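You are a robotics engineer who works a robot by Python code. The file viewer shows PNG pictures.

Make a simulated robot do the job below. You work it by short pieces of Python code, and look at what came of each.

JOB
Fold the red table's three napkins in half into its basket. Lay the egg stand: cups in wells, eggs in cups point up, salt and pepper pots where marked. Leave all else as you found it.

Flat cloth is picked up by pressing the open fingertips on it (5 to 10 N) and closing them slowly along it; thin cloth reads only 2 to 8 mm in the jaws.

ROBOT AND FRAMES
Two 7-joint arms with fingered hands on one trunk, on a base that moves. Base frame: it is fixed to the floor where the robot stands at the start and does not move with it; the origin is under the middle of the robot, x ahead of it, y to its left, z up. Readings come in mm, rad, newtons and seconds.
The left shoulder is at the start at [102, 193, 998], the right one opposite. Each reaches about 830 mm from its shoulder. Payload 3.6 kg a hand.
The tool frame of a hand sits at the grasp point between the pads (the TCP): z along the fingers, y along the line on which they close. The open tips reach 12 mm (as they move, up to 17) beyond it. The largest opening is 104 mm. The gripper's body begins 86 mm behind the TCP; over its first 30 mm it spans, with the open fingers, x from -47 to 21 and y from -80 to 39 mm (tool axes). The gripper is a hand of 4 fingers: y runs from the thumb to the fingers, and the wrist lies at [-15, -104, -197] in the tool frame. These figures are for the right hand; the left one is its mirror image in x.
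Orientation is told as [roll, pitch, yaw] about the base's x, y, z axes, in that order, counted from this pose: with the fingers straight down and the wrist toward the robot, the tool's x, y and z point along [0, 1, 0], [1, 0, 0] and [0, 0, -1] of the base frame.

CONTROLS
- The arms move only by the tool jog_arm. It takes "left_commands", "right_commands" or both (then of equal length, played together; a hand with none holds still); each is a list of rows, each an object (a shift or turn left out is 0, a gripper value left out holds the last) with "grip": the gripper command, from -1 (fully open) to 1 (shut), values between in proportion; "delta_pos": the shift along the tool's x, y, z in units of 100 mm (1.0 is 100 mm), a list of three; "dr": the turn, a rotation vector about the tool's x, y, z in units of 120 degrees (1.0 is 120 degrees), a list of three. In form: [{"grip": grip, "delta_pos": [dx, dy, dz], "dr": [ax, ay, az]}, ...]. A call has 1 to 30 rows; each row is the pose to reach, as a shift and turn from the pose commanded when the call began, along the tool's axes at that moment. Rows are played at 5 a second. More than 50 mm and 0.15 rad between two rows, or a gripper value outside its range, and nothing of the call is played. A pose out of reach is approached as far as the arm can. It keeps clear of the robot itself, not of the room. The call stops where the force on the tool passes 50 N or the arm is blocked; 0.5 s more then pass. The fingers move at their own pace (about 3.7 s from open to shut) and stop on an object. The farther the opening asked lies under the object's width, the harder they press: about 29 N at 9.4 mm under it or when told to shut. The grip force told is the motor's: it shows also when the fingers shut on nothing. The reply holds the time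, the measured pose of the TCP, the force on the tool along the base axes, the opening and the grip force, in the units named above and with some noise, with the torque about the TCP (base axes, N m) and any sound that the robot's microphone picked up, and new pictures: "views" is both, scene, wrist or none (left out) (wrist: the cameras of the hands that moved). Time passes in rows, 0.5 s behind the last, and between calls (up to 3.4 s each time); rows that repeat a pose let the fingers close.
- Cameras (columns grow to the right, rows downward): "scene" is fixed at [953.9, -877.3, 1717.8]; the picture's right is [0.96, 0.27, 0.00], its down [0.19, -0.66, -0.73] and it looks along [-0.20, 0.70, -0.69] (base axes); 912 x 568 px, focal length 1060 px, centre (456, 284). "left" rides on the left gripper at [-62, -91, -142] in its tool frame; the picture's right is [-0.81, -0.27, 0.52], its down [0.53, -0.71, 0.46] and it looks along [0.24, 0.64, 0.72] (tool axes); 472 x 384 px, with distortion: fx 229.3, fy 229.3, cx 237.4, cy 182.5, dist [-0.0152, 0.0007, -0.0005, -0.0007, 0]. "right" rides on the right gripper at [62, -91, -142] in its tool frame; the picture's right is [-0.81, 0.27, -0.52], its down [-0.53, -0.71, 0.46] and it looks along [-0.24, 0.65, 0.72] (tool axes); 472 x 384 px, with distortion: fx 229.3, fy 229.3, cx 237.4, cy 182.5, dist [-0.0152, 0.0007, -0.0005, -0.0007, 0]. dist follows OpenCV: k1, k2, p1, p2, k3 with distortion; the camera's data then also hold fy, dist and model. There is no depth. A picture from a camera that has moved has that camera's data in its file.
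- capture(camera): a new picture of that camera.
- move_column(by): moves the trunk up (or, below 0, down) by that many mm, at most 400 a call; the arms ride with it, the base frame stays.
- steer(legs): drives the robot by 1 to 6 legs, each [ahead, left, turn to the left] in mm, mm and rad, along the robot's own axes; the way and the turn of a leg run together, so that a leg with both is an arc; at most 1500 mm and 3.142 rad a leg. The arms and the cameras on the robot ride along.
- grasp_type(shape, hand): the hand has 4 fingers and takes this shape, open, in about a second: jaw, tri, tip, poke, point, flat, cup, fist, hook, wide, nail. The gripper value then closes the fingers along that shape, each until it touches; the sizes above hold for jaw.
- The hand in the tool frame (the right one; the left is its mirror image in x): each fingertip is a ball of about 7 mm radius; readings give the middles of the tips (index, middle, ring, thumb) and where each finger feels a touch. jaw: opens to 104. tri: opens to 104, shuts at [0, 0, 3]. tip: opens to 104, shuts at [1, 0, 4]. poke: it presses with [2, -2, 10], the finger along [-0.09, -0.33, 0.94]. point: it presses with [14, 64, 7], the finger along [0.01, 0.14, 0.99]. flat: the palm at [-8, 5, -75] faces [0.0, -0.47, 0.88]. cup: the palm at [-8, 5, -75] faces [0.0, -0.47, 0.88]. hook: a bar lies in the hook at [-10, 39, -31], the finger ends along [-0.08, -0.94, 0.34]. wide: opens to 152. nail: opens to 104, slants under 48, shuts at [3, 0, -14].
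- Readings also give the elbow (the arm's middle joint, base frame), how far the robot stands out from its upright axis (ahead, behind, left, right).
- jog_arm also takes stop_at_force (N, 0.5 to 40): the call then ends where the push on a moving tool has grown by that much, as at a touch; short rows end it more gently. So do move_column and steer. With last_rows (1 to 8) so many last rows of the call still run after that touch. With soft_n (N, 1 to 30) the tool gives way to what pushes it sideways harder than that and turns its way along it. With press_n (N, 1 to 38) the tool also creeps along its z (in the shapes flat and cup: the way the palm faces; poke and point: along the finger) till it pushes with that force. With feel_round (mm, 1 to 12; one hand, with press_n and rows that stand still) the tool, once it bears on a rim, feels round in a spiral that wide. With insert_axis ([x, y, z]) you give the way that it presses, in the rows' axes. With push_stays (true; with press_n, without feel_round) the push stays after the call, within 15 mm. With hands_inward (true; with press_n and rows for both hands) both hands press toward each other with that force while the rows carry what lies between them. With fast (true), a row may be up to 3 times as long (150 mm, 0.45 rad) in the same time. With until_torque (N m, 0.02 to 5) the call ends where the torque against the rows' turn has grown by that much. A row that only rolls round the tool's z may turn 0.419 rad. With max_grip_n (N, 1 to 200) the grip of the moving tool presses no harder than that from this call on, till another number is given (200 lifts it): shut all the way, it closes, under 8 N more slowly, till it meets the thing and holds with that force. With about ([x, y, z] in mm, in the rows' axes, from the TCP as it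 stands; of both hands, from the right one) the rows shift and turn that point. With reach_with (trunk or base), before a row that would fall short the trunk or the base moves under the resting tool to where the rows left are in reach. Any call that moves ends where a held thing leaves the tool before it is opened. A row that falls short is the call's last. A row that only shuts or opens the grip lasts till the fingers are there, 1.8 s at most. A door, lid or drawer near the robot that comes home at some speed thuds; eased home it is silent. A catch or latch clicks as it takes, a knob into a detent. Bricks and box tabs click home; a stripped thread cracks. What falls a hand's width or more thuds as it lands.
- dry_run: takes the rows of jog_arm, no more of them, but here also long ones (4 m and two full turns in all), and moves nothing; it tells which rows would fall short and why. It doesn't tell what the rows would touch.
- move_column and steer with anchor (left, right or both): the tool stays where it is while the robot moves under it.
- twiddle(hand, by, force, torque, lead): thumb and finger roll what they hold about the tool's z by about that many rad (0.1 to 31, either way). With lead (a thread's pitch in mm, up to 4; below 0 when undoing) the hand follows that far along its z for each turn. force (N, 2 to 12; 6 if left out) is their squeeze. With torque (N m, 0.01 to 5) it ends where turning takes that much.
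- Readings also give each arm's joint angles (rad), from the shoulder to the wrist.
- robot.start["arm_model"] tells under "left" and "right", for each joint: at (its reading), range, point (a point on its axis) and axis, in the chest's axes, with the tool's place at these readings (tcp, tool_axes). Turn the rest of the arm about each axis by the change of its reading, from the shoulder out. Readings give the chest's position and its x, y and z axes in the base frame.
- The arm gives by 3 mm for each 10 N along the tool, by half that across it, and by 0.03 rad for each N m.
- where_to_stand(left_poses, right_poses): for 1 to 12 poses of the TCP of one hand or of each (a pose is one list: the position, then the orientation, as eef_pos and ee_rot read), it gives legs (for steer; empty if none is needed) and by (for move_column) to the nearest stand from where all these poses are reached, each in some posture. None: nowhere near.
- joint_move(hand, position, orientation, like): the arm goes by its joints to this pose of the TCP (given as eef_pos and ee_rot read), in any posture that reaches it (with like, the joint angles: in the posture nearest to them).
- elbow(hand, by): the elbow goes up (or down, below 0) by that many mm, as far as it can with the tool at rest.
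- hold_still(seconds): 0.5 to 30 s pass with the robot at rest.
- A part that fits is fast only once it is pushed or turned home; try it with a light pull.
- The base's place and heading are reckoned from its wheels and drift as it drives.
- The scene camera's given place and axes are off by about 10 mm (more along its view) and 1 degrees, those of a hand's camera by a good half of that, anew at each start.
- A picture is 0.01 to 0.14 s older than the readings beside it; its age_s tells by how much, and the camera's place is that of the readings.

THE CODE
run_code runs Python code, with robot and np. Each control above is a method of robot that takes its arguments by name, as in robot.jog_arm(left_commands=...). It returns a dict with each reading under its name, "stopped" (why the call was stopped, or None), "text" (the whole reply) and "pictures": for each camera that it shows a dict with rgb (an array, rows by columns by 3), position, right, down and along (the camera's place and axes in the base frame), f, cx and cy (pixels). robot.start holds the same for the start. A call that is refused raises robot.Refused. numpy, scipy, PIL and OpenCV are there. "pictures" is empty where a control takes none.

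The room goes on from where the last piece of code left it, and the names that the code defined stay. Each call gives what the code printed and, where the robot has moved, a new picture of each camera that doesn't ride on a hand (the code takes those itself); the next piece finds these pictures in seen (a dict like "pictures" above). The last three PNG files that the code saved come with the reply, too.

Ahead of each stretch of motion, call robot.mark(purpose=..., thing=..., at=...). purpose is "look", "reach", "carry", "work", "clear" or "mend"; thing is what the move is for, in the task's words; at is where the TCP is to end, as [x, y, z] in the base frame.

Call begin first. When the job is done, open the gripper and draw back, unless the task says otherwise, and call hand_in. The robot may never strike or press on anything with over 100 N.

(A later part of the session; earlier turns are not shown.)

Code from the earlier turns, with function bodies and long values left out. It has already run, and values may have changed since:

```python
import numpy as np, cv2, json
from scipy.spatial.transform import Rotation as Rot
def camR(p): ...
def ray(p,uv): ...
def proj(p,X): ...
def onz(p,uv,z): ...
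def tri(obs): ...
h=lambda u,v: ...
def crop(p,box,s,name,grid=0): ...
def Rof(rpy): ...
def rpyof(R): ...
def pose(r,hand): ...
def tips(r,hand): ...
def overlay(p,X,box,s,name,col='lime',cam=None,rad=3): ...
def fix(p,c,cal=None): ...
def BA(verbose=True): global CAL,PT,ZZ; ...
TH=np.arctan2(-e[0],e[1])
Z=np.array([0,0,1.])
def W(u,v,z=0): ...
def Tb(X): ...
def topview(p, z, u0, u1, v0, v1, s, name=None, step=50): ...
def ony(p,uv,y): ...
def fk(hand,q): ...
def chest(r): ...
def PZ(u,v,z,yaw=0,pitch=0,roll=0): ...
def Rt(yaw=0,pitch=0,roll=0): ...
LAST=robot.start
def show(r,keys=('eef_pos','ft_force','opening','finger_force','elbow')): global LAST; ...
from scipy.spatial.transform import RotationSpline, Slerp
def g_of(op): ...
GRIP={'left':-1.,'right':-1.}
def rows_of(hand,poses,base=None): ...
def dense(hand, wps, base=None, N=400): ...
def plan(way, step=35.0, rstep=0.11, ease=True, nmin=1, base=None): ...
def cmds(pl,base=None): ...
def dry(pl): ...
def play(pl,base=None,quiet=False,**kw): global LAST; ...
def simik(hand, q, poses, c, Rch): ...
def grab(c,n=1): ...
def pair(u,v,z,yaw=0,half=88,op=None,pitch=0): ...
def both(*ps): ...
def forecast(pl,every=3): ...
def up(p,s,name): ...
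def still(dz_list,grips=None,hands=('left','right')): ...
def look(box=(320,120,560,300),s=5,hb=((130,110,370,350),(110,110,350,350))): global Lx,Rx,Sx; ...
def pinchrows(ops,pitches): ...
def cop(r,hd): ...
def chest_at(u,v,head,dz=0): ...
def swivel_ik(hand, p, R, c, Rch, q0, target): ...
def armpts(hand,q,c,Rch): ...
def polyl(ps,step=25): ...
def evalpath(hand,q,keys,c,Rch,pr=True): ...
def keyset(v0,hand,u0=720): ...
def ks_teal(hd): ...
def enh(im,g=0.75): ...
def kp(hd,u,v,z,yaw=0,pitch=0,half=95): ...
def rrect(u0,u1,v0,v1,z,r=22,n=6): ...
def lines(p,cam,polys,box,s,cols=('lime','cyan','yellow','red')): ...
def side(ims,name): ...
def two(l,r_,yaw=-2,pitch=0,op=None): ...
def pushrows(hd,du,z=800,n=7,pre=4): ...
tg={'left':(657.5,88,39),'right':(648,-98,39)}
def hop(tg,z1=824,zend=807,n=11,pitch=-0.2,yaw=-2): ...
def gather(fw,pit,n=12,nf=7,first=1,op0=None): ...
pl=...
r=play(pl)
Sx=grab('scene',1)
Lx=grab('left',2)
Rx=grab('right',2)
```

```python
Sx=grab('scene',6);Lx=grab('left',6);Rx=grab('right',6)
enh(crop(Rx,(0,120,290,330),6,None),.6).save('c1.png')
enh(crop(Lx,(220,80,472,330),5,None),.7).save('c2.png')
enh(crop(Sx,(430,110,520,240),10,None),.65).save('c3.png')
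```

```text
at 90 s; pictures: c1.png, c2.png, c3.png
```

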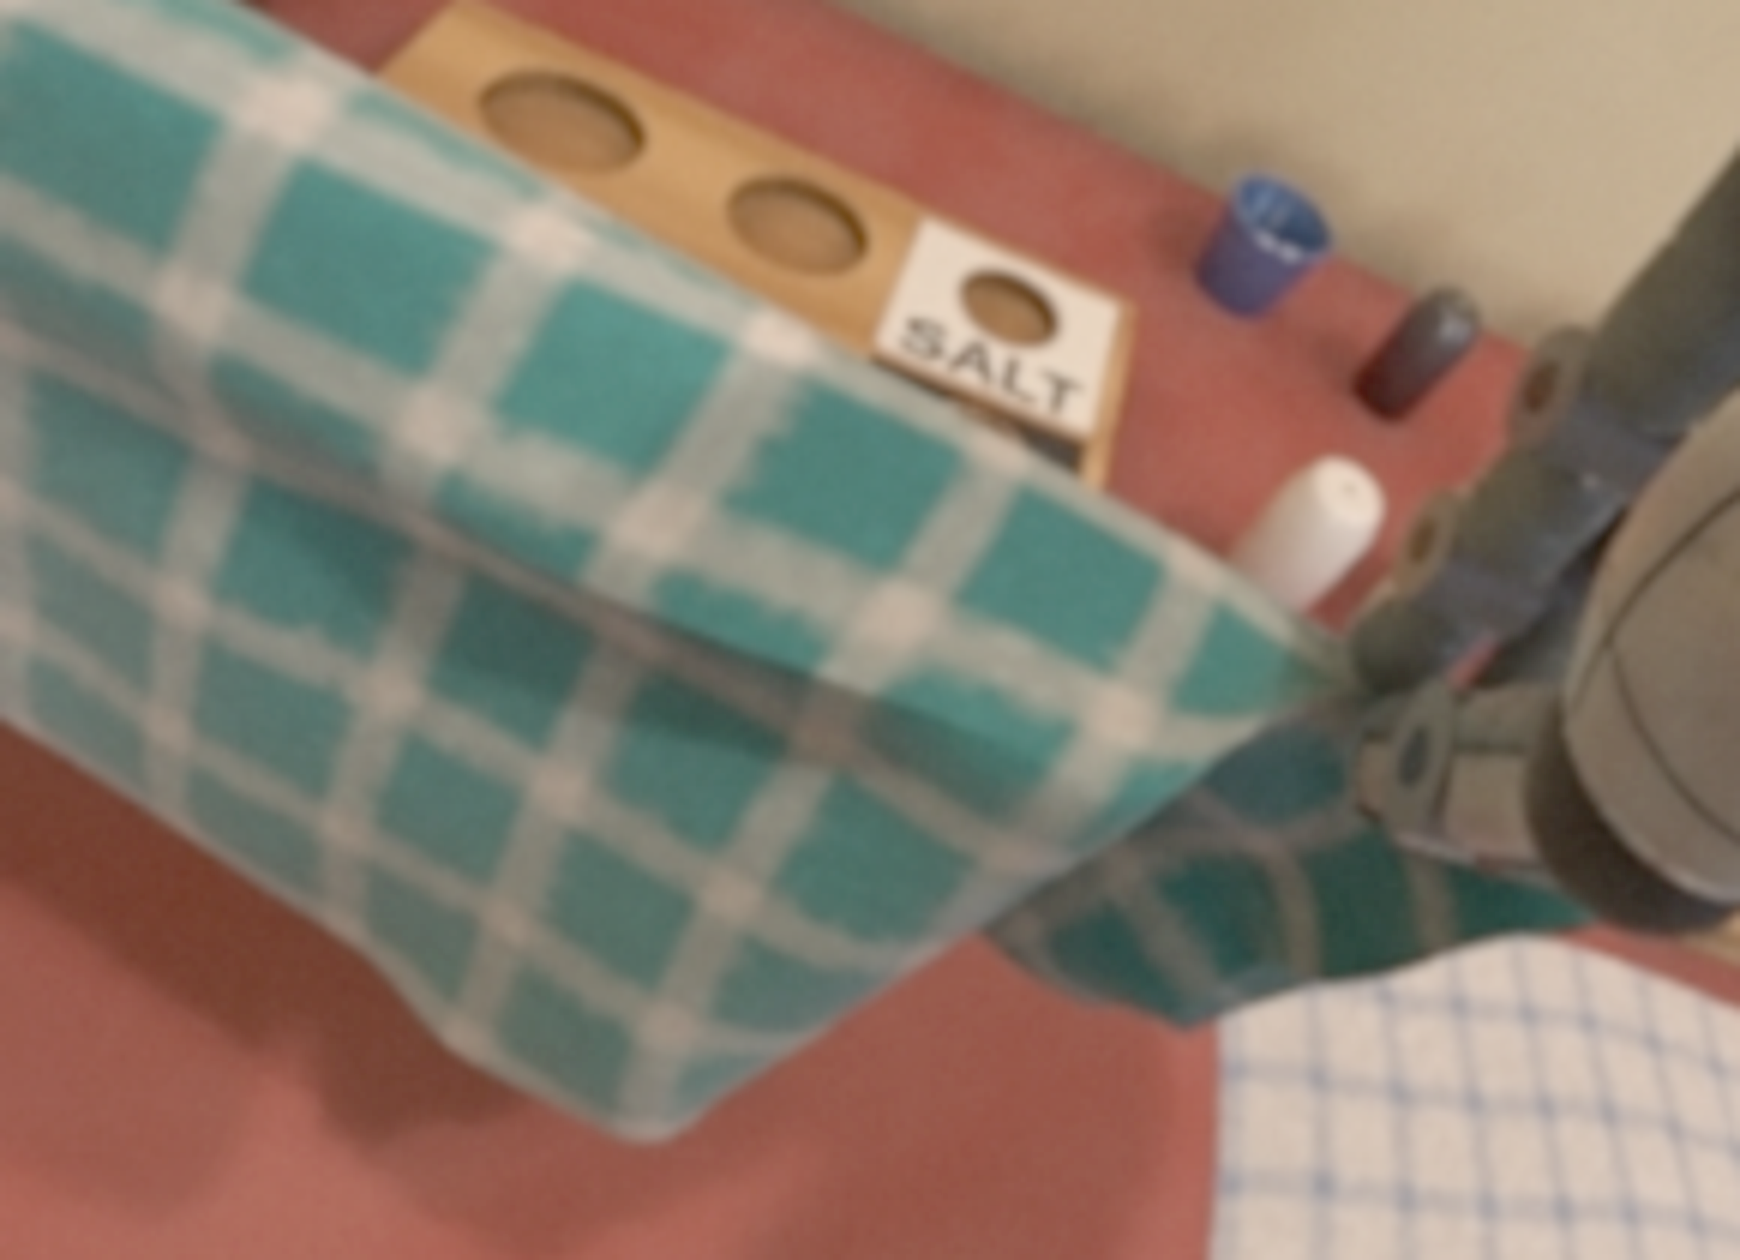

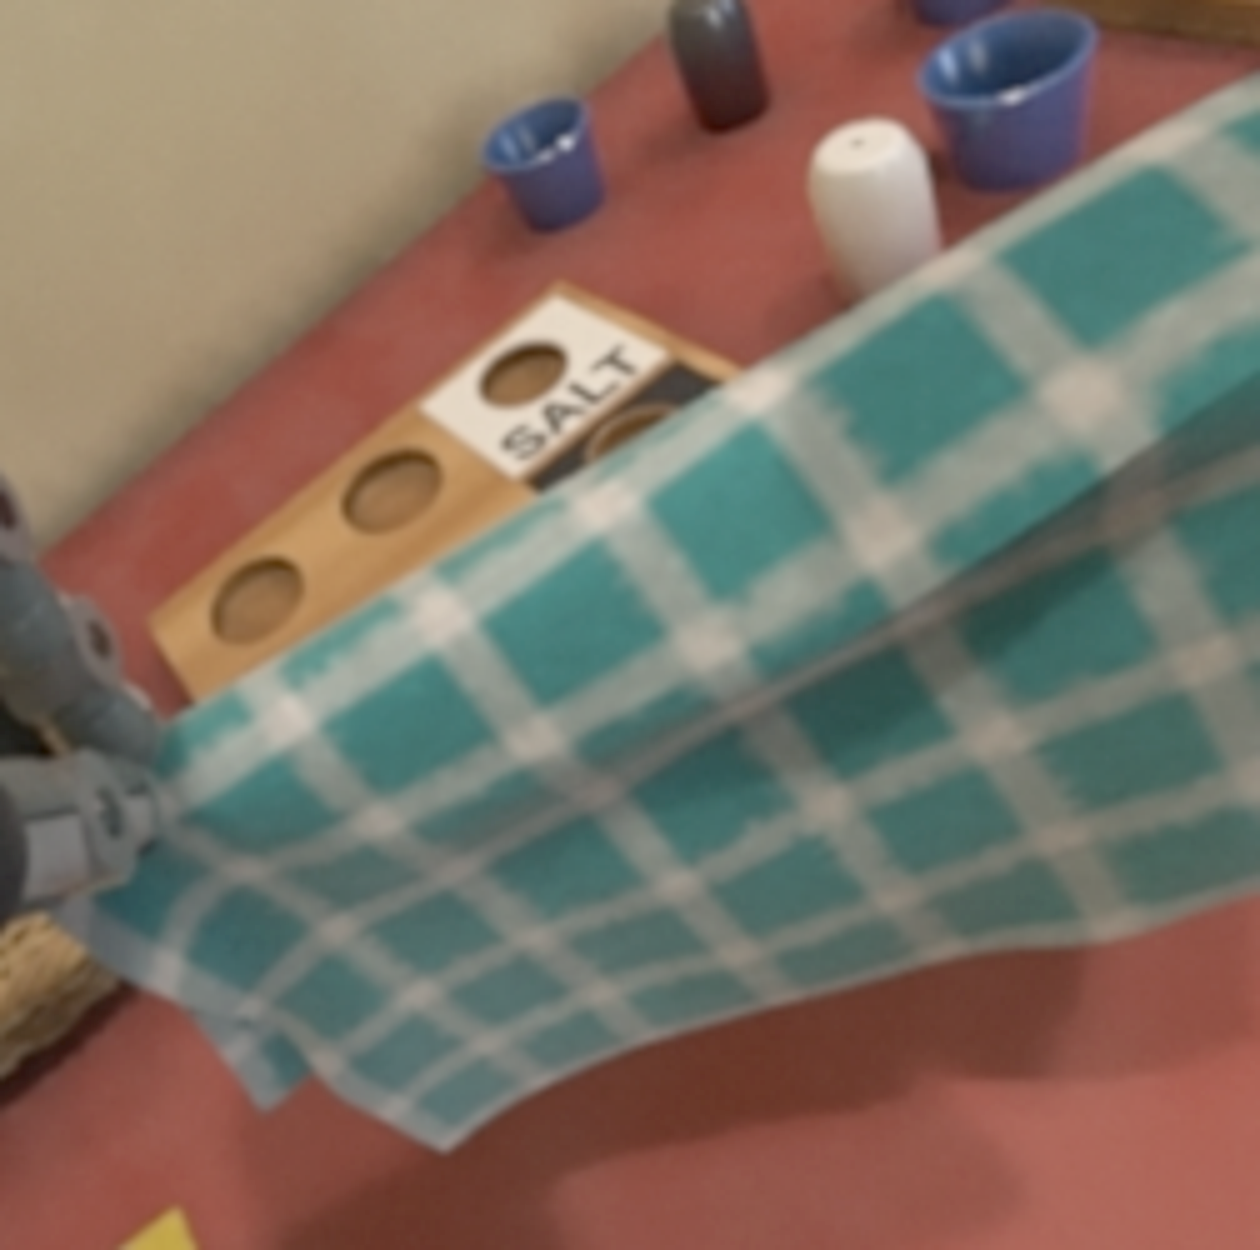

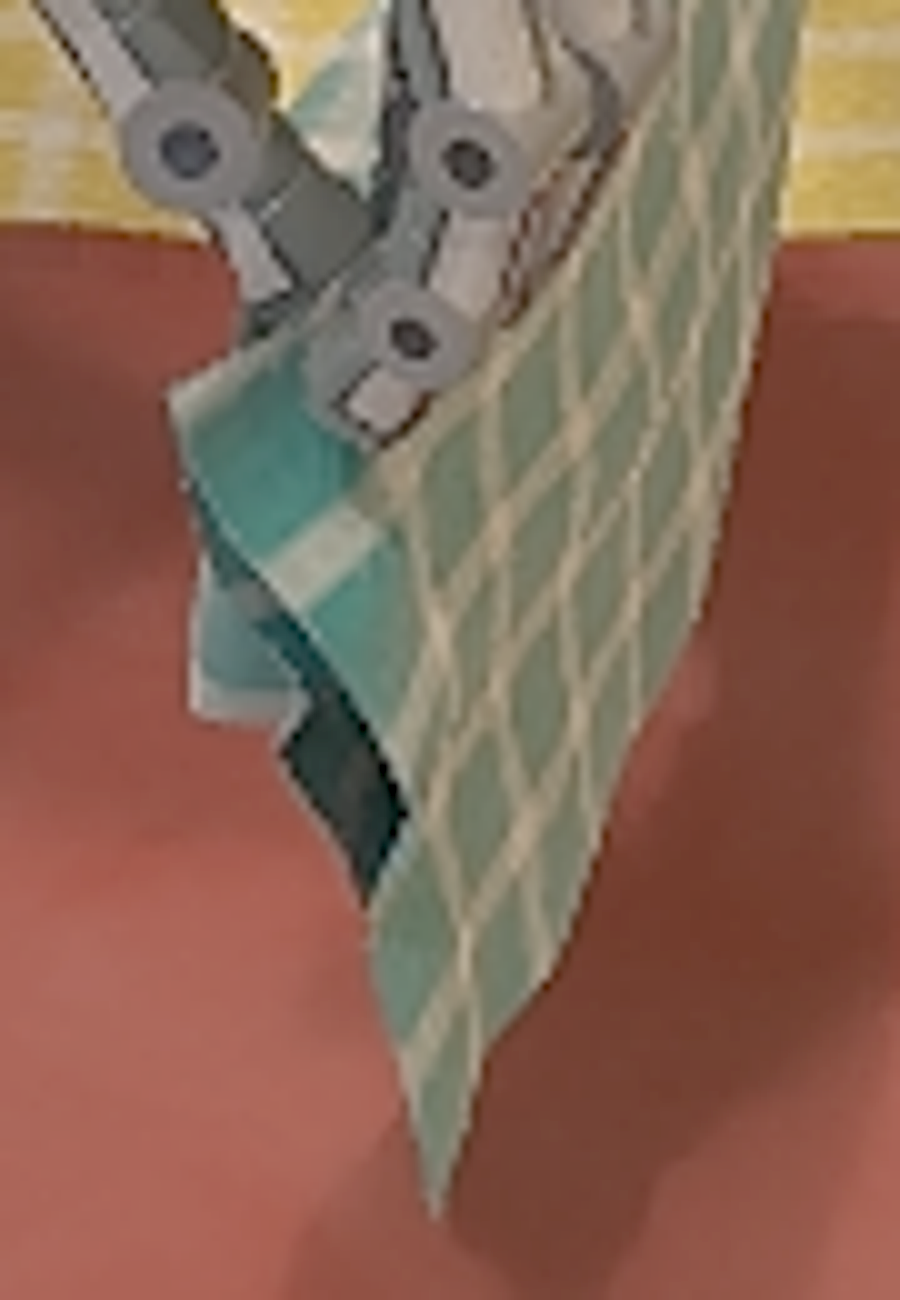

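```python
Sf,Lf,Rf=fix(Sx,'scene'),fix(Lx,'left'),fix(Rx,'right')
cr=lambda box,s,x,y:(box[0]+(x+.5)/s-.5,box[1]+(y+.5)/s-.5)
bS,bR,bL=(430,110),(0,120),(220,80)
for n,o in dict(tip=[(Sf,cr(bS,10,195,712)),(Rf,cr(bR,6,650,1140))],cA=[(Sf,cr(bS,10,435,1220)),(Rf,cr(bR,6,1185,1025))],cB=[(Sf,cr(bS,10,280,750)),(Rf,cr(bR,6,1185,1025))],cC=[(Sf,cr(bS,10,370,905)),(Rf,cr(bR,6,1185,1025))],crest=[(Sf,cr(bS,10,172,392)),(Rf,cr(bR,6,1590,920))]).items():
    X,e=tri(o);print(n,Tb(X),np.array(e))
for a,b in [((1120,940),(165,805)),((930,955),(0,715)),((1120,940),(345,935)),((1065,835),(170,735)),((1000,735),(185,605)),((1200,660),(395,690)),((880,535),(440,425)),((710,645),(440,425)),((880,535),(660,520))]:
    X,e=tri([(Lf,cr(bL,5,*a)),(Rf,cr(bR,6,*b))]);print(a,b,Tb(X),np.array(e))
for z in (860,880,900): print(z,Tb(onz(Lf,cr(bL,5,445,1150),z)),Tb(onz(Lf,cr(bL,5,265,1110),z)),Tb(onz(Sf,cr(bS,10,435,1220),z)))
```

```text
tip [647.6 -44.8 878.8] [0. 0.]
cA [ 681.5 -129.   871.2] [0.9 0.9]
cB [ 660.7 -104.9  921.9] [0.7 0.7]
cC [ 670.1 -112.9  904.5] [2.3 2.3]
crest [ 651.4 -125.3  990.2] [0.6 0.6]
(1120, 940) (165, 805) [632.3  10.5 975.8] [3. 3.]
(930, 955) (0, 715) [639.3  23.4 973.6] [1. 1.]
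(1120, 940) (345, 935) [643.8  -2.  931. ] [2.1 2.1]
(1065, 835) (170, 735) [635.2  10.1 986.9] [0.4 0.4]
(1000, 735) (185, 605) [ 638.4   10.9 1001. ] [0.3 0.3]
(1200, 660) (395, 690) [ 634.    -3.1 1002.8] [0.9 0.9]
(880, 535) (440, 425) [ 656.     3.1 1006.5] [0.6 0.6]
(710, 645) (440, 425) [683.8  10.2 968.3] [0.3 0.3]
(880, 535) (660, 520) [678.8 -13.4 971.5] [0.3 0.3]
860 [700.9  97.  860. ] [731.1 127.8 860. ] [ 680.2 -117.   860. ]
880 [692.2  93.3 880. ] [720.  121.6 880. ] [ 681.  -139.4  880. ]
900 [683.6  89.6 900. ] [708.9 115.5 900. ] [ 681.8 -161.7  900. ]
at 90 s; pictures: none, as the robot has not moved
```

```python
def leg_to(u,v,head):
    b=LAST['robot x, y, heading']; net=W(u,v)[:2]-np.array(b[:2]); th=TH+np.radians(head)-b[2]
    a=-(b[2]+th/2); d=np.array([[np.cos(a),-np.sin(a)],[np.sin(a),np.cos(a)]])@net/np.sinc(th/2/np.pi)
    return [float(d[0]),float(d[1]),float(th)]
robot.mark(purpose='carry',thing='teal napkin',at=list(W(865,350,995)))
lg=leg_to(305,55,7); print(lg)
r=robot.steer(legs=[lg]); show(r)
Sx=grab('scene',2);Lx=grab('left',3);Rx=grab('right',3)
Sf,Lf,Rf=fix(Sx,'scene'),fix(Lx,'left'),fix(Rx,'right')
polys=[rrect(826,1054,140,488,831),rrect(838,1042,152,480,784,15),np.array([W(1078,-400,781),W(1078,499,781),W(484,499,781)])]
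lines(Lx,Lf,polys,(0,0,472,384),3).save('c1.png');lines(Rx,Rf,polys,(0,0,472,384),3).save('c2.png')
```

```text
[207.71962131689938, 64.21453748544049, 0.3615297998466912]
t 92.2 stopped None
left uvz [859.6 354.8 995.2] rot [  1.  -13.6   8.6] F [ 0.2 -0.1 -0.5] open 0.8 gf 7.0 elbow [553.9 373.7 921. ]
right uvz [888.  162.4 995.5] rot [  1.3 -14.2   8.6] F [0.2 0.1 0.4] open 0.0 gf 7.0 elbow [ 712.5 -163.4 1155. ]
base uv [302.5  53. ] head 7.1 chest [ 362.2   62.  1142.8] out [630.0, 270.0, 350.0, 320.0]
at 94 s; pictures: scene, c1.png, c2.png
```

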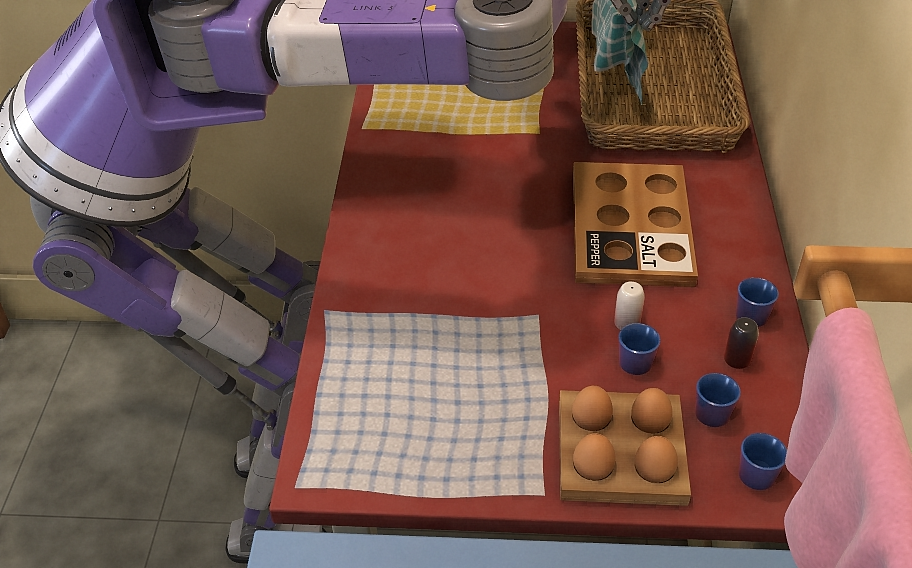

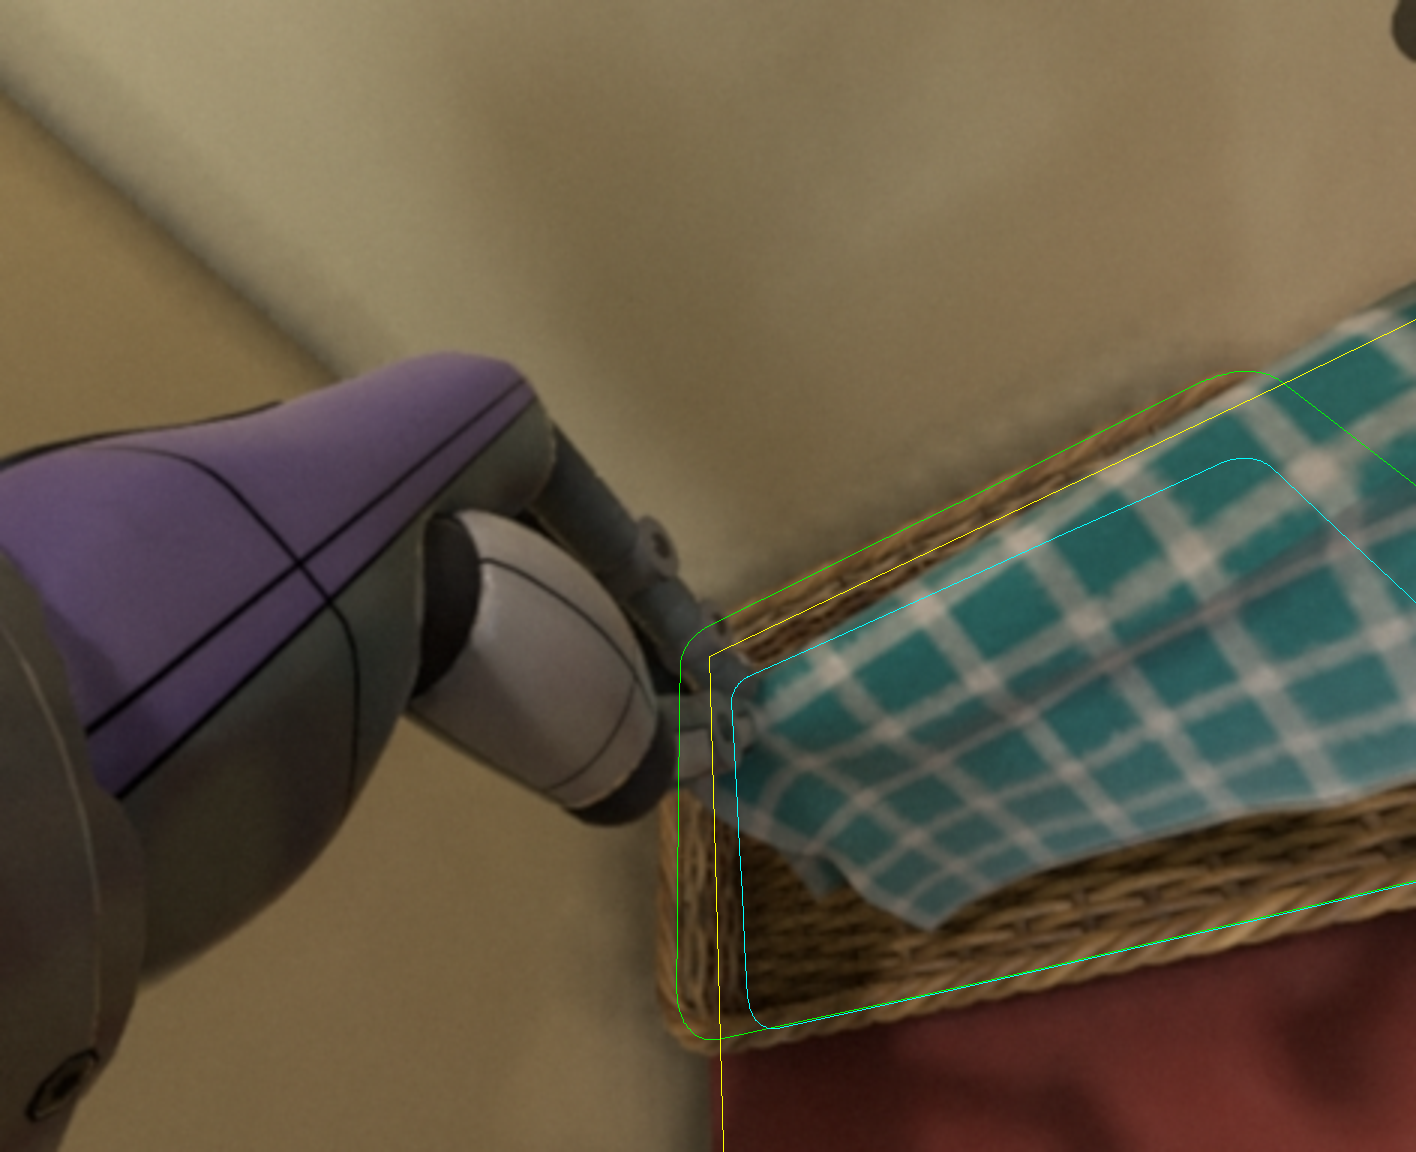

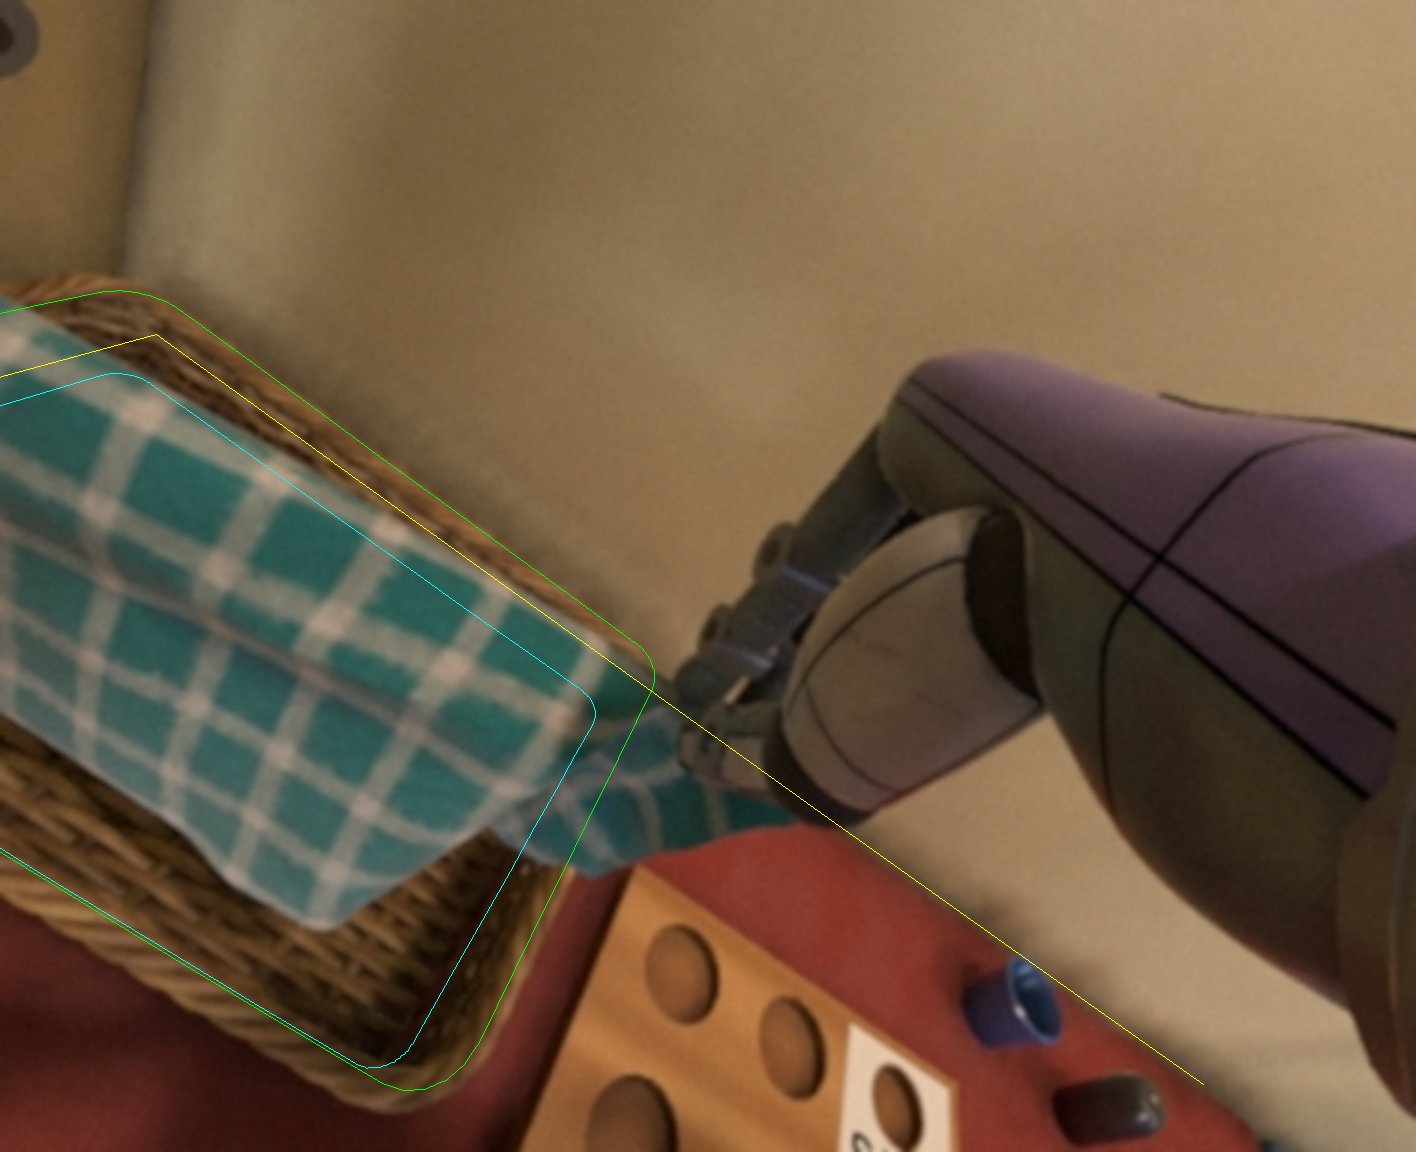

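```python
robot.mark(purpose='work',thing='teal napkin',at=list(W(975,408,805)))
hf=96
pl=plan(both(pair(880,308,965,1,hf,None,-10),pair(888,311,915,0,hf,None,-6),pair(925,311,880,0,hf,None,-3),pair(960,311,836,0,hf,None,0),pair(975,311,805,0,hf,None,0)),step=17)
dry(pl);forecast(pl)
```

```text
dry: 17 rows every row is in reach
left fingertips at the last pose, as now bent (base frame): [[850.0, 617.0, 803.0], [848.0, 634.0, 802.0], [845.0, 651.0, 805.0], [840.0, 621.0, 804.0]]
right fingertips at the last pose, as now bent (base frame): [[894.0, 442.0, 802.0], [898.0, 426.0, 802.0], [904.0, 411.0, 805.0], [884.0, 433.0, 802.0]]
left elbow [[553, 378, 922], [546, 398, 928], [539, 394, 920], [556, 385, 929], [578, 374, 946], [590, 364, 955], [591, 363, 956]] err 0.2 q [1.39, 0.26, -0.11, 0.98, 0.38, -1.19, -0.19]
right elbow [[714, -152, 1154], [714, -95, 1144], [713, -85, 1119], [710, -73, 1101], [702, -48, 1083], [689, -20, 1063], [687, -16, 1061]] err 0.2 q [1.88, -0.15, -1.63, 0.68, -2.3, 1.06, -1.95]
at 94 s; pictures: scene
```

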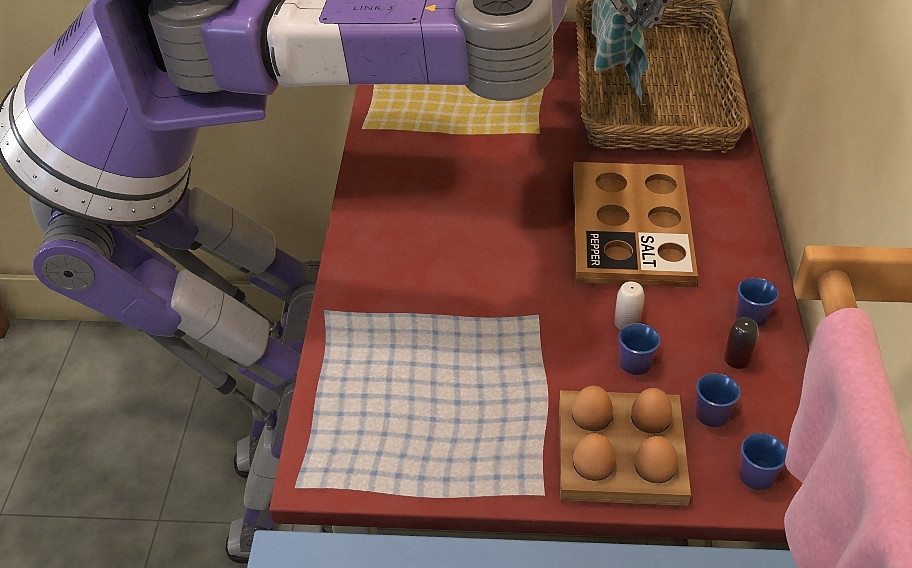

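```python
r=play(pl)
def lookb():
    global Sx,Lx,Rx
    Sx=grab('scene',3);Lx=grab('left',3);Rx=grab('right',3)
    enh(crop(Sx,(570,0,770,160),6,None),.85).save('c3.png'); enh(crop(Lx,(130,0,472,384),3,None),.7).save('c1.png'); enh(crop(Rx,(0,0,350,384),3,None),.7).save('c2.png')
lookb()
```

```text
t 97.8 stopped None
left uvz [975.8 407.3 806.6] rot [ 0.3 -0.3 -0.1] F [ 0.8 -0.5  2.2] open 1.1 gf 7.3 elbow [590.6 363.8 956. ]
right uvz [974.7 214.7 805.2] rot [-0.1  0.  -0. ] F [0.2 0.1 1.1] open 0.0 gf 7.4 elbow [ 687.5  -15.4 1062. ]
base uv [302.9  53.2] head 7.1 chest [ 362.1   61.7 1142.8] out [760.0, 270.0, 360.0, 260.0]
  > left joints allow a turn about the tool's z of: [0.524, -0.873]
  > right joints allow a turn about the tool's z of: [0.175, -0.698]
at 98 s; pictures: scene, c3.png, c1.png, c2.png
```

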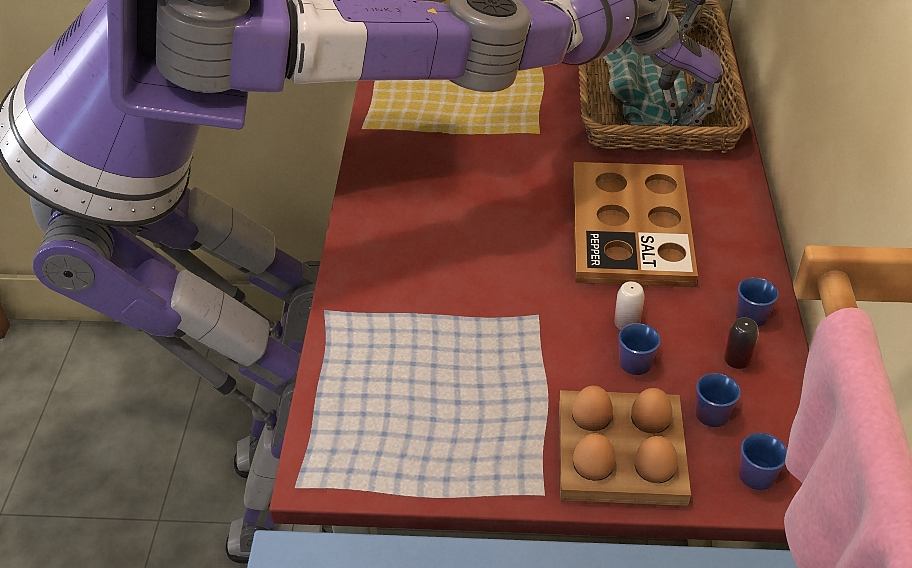

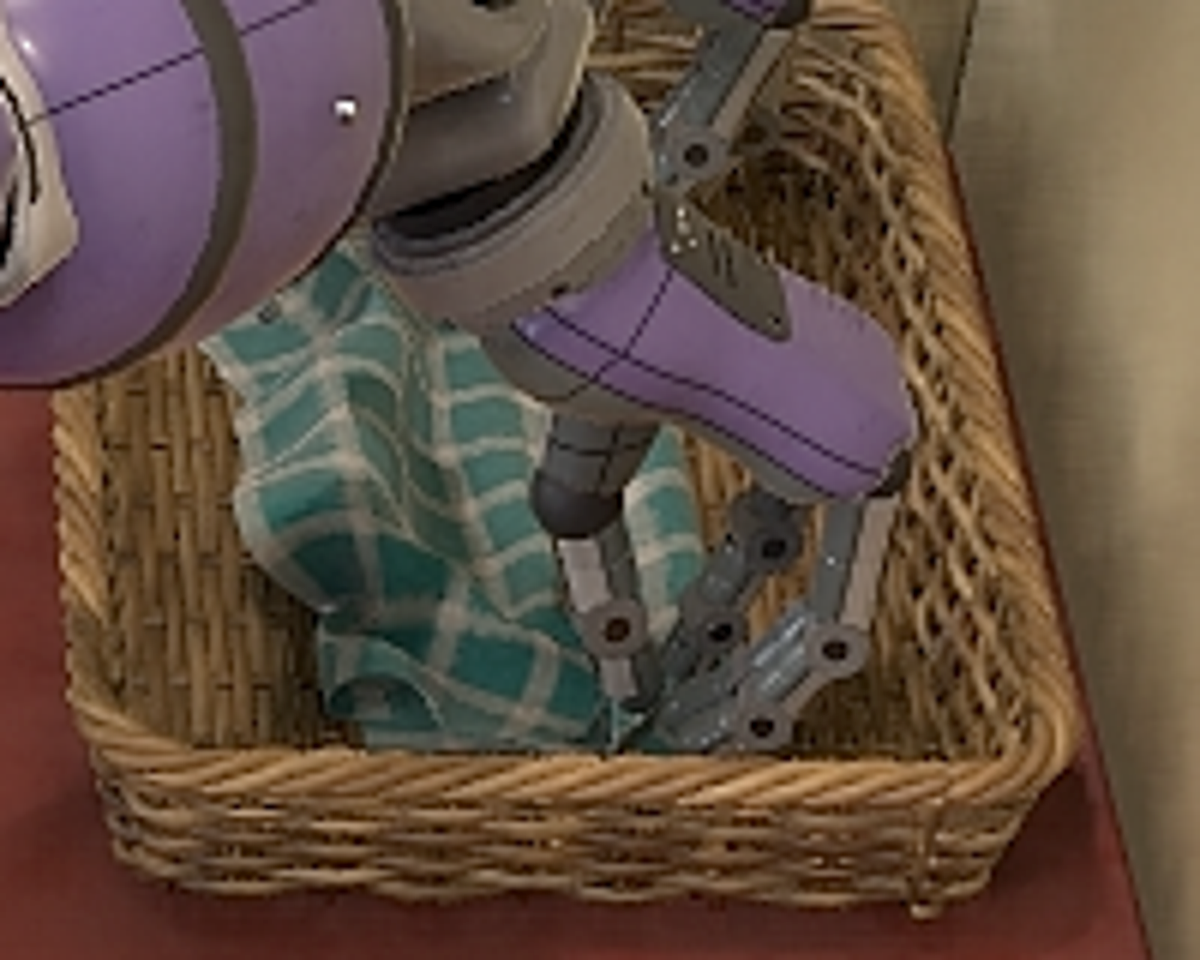

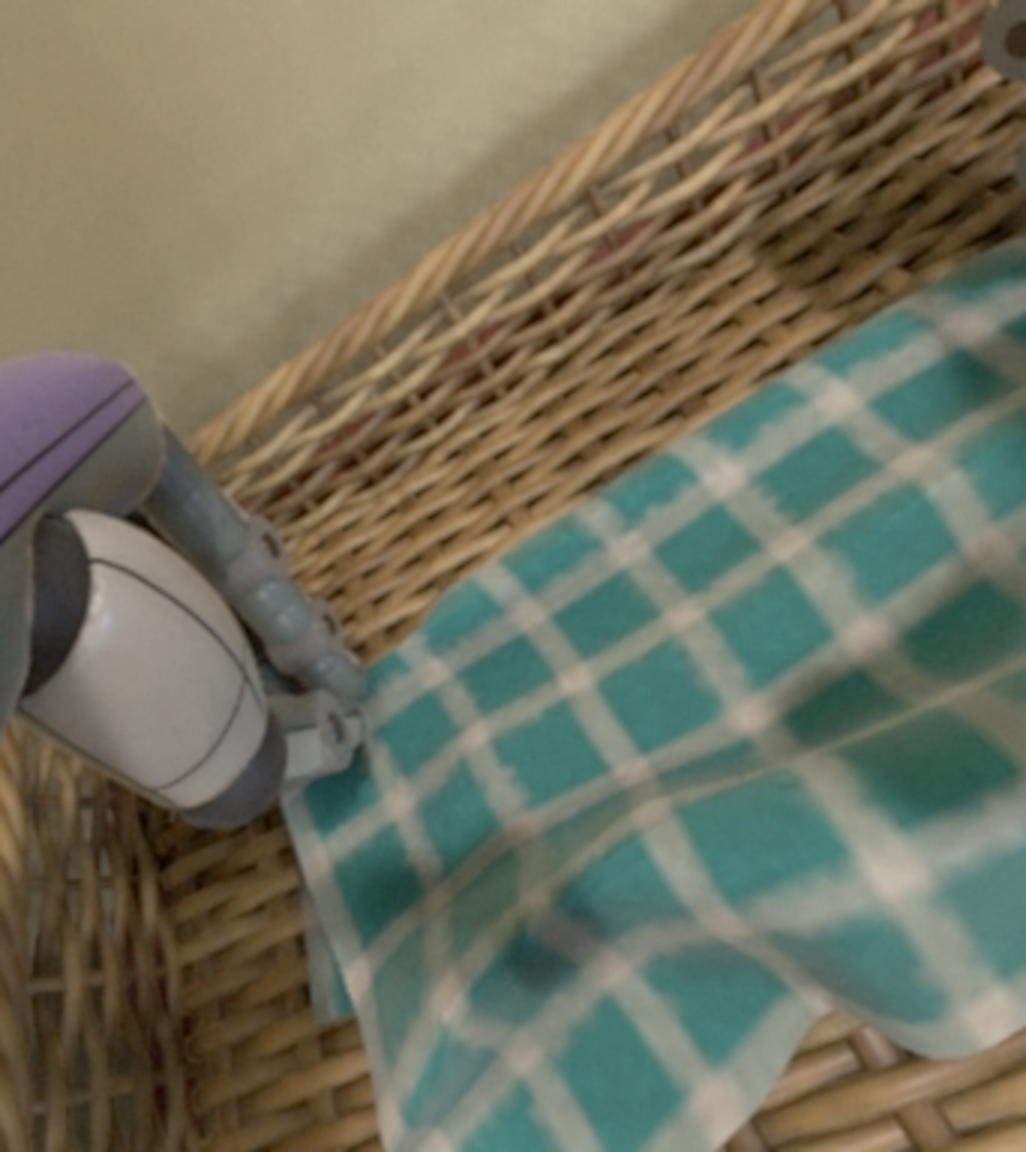

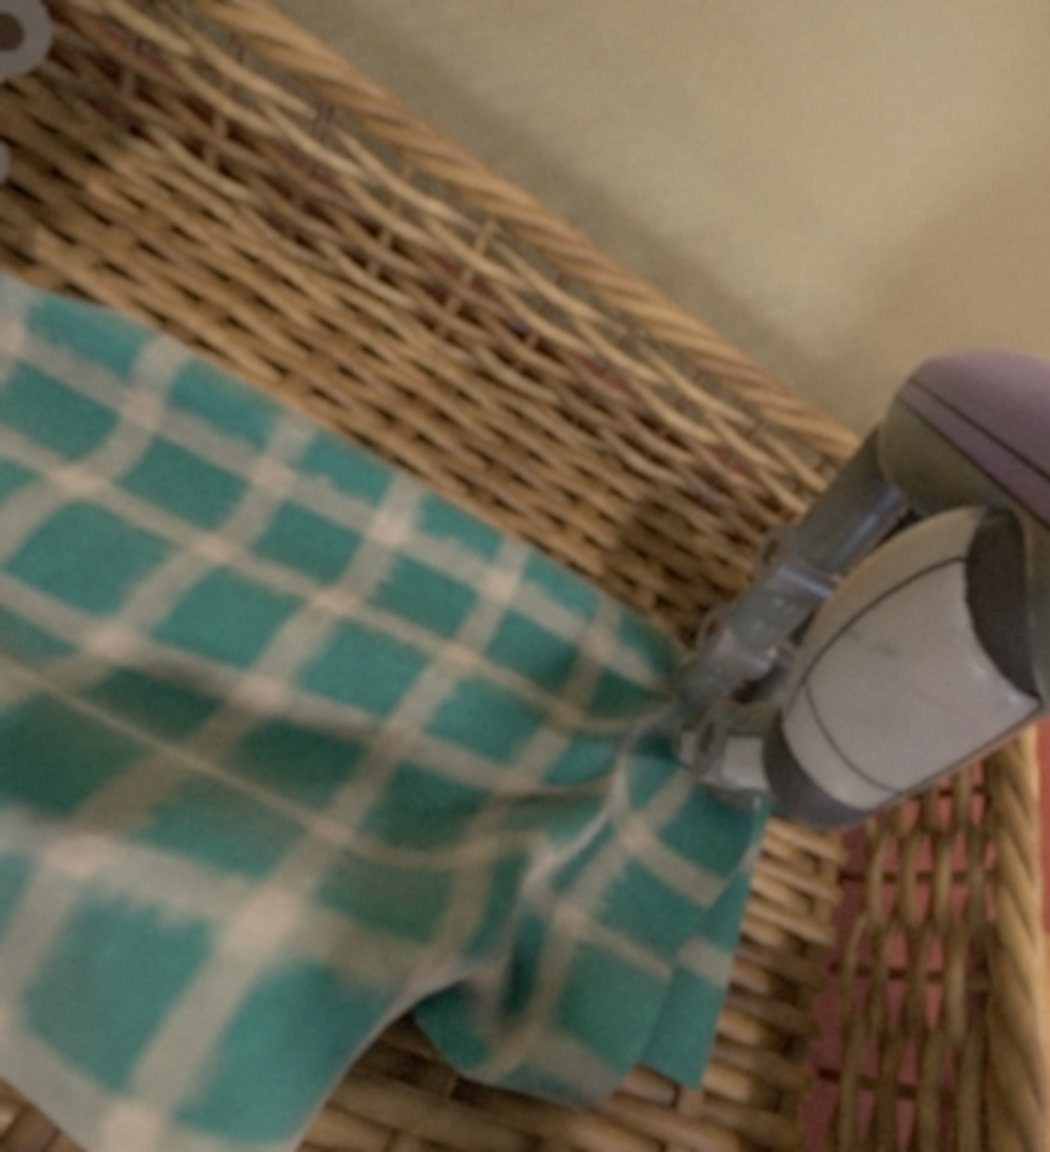

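```python
Sf,Lf,Rf=fix(Sx,'scene'),fix(Lx,'left'),fix(Rx,'right')
Lp={'5':[(425,665),(520,610),(625,550),(725,478),(840,398),(965,325)],'4':[(400,795),(475,735),(575,680),(685,615),(790,548),(910,462)],'3':[(430,890),(520,830),(635,772),(752,718),(868,637),(990,550)],'2':[(445,995),(530,905),(650,808),(800,760),(935,695)],'1':[(520,1055),(610,970),(720,925),(890,870)],'0':[(705,1105),(820,1000),(990,1015)]}
Rp={'5':[(5,325),(145,405),(270,475),(390,527),(497,582),(597,642)],'4':[(80,480),(208,548),(333,600),(455,660),(565,715)],'3':[(110,642),(255,695),(388,740),(505,780)],'2':[(165,760),(330,835),(465,855)],'1':[(80,855),(268,920),(415,970)],'0':[(130,1130)]}
for k in Lp:
    for a in Lp[k]:
        for b in Rp[k]:
            X,e=tri([(Lf,cr((130,0),3,*a)),(Rf,cr((0,0),3,*b))])
            if e[0]<1.6 and 780<X[2]<840: print(k,a,b,Tb(X),round(e[0],1))
for z in (786,792): print(z,'botL',Tb(onz(Lf,cr((130,0),3,320,1020),z)),'botR',Tb(onz(Rf,cr((0,0),3,697,1088),z)),'topR',Tb(onz(Rf,cr((0,0),3,595,1105),z)))
side([topview(Lf,792,830,1050,290,490,4,None,20),topview(Rf,792,830,1050,140,340,4,None,20)],'c1.png')
```

```text
5 (425, 665) (5, 325) [966.4 381.1 799.4] 0.3
5 (520, 610) (145, 405) [967.5 355.  796.9] 0.2
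5 (625, 550) (270, 475) [966.9 327.8 797.7] 0.1
5 (725, 478) (390, 527) [969.6 302.  798.3] 0.5
5 (840, 398) (497, 582) [969.9 275.7 800.9] 0.2
5 (965, 325) (597, 642) [972.  247.3 796. ] 0.2
4 (575, 680) (80, 480) [948.  352.8 793.3] 0.2
4 (685, 615) (80, 480) [930.3 331.1 838. ] 0.0
4 (685, 615) (208, 548) [946.8 326.4 797.1] 0.1
4 (790, 548) (208, 548) [931.2 313.5 837.2] 0.5
4 (790, 548) (333, 600) [949.4 302.1 796. ] 0.4
4 (910, 462) (455, 660) [952.1 274.4 794.4] 0.6
3 (752, 718) (110, 642) [924.3 328.  793.2] 0.0
3 (868, 637) (110, 642) [914.9 314.1 836.2] 1.1
3 (868, 637) (255, 695) [927.2 302.8 793.6] 0.3
3 (990, 550) (255, 695) [917.1 296.  836.4] 1.3
3 (990, 550) (388, 740) [930.7 277.4 793.4] 0.4
2 (935, 695) (165, 760) [910.2 305.2 807. ] 1.4
786 botL [909.8 441.7 786. ] botR [896.  184.7 786. ] topR [887.5 206.4 786. ]
792 botL [908.9 438.  792. ] botR [895.7 188.2 792. ] topR [887.4 209.  792. ]
at 98 s; pictures: c1.png
```

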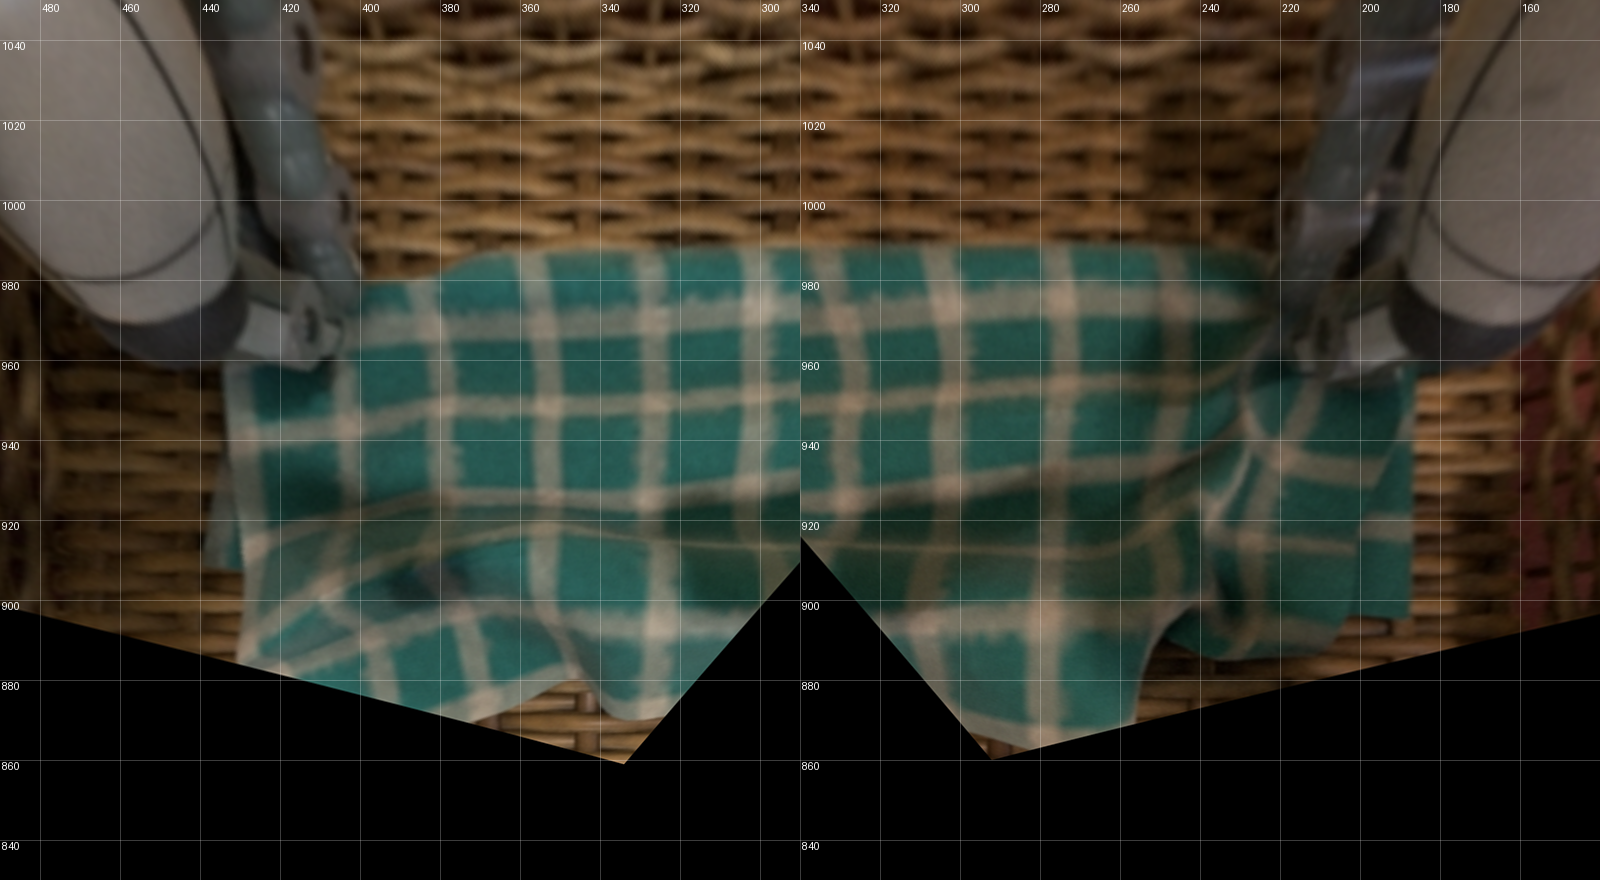

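```python
pl=plan(both(pair(995,311,811,0,96.5,None,-11),pair(1014,311,808,0,97,None,-22)),step=12,rstep=.07)
dry(pl);forecast(pl)
r=play(pl,stop_at_force=8); lookb()
side([topview(fix(Lx,'left'),793,850,1050,290,490,4,None,20),topview(fix(Rx,'right'),793,850,1050,140,340,4,None,20)],'c1.png')
```

```text
dry: 8 rows every row is in reach
left fingertips at the last pose, as now bent (base frame): [[888.0, 627.0, 803.0], [887.0, 645.0, 802.0], [882.0, 661.0, 806.0], [878.0, 630.0, 801.0]]
right fingertips at the last pose, as now bent (base frame): [[934.0, 451.0, 805.0], [938.0, 435.0, 805.0], [942.0, 419.0, 808.0], [925.0, 442.0, 800.0]]
left elbow [[588, 364, 953], [574, 362, 936], [564, 358, 923], [563, 358, 921]] err 0.2 q [1.24, 0.25, -0.05, 1.07, 0.48, -0.77, -0.29]
right elbow [[688, -19, 1063], [690, -27, 1059], [687, -25, 1049], [686, -25, 1048]] err 0.1 q [1.85, -0.13, -1.83, 0.78, -2.73, 0.97, -1.51]
t 100.2 stopped None
left uvz [1012.9  407.9  807.6] rot [  0.1 -21.8   0.3] F [-0.1 -0.6  1.5] open 1.1 gf 7.0 elbow [562.5 358.2 921. ]
right uvz [1014.3  214.4  808.4] rot [  0.4 -21.9  -0.1] F [0.2 0.4 0.9] open 0.0 gf 7.0 elbow [ 686.4  -24.4 1048. ]
base uv [302.9  53.2] head 7.1 chest [ 362.    61.8 1142.8] out [780.0, 270.0, 360.0, 260.0]
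  > left joints allow a turn about the tool's z of: [0.698, -0.873]
  > right joints allow a turn about the tool's z of: [0.349, -0.873]
at 100 s; pictures: scene, c3.png, c2.png, c1.png
```

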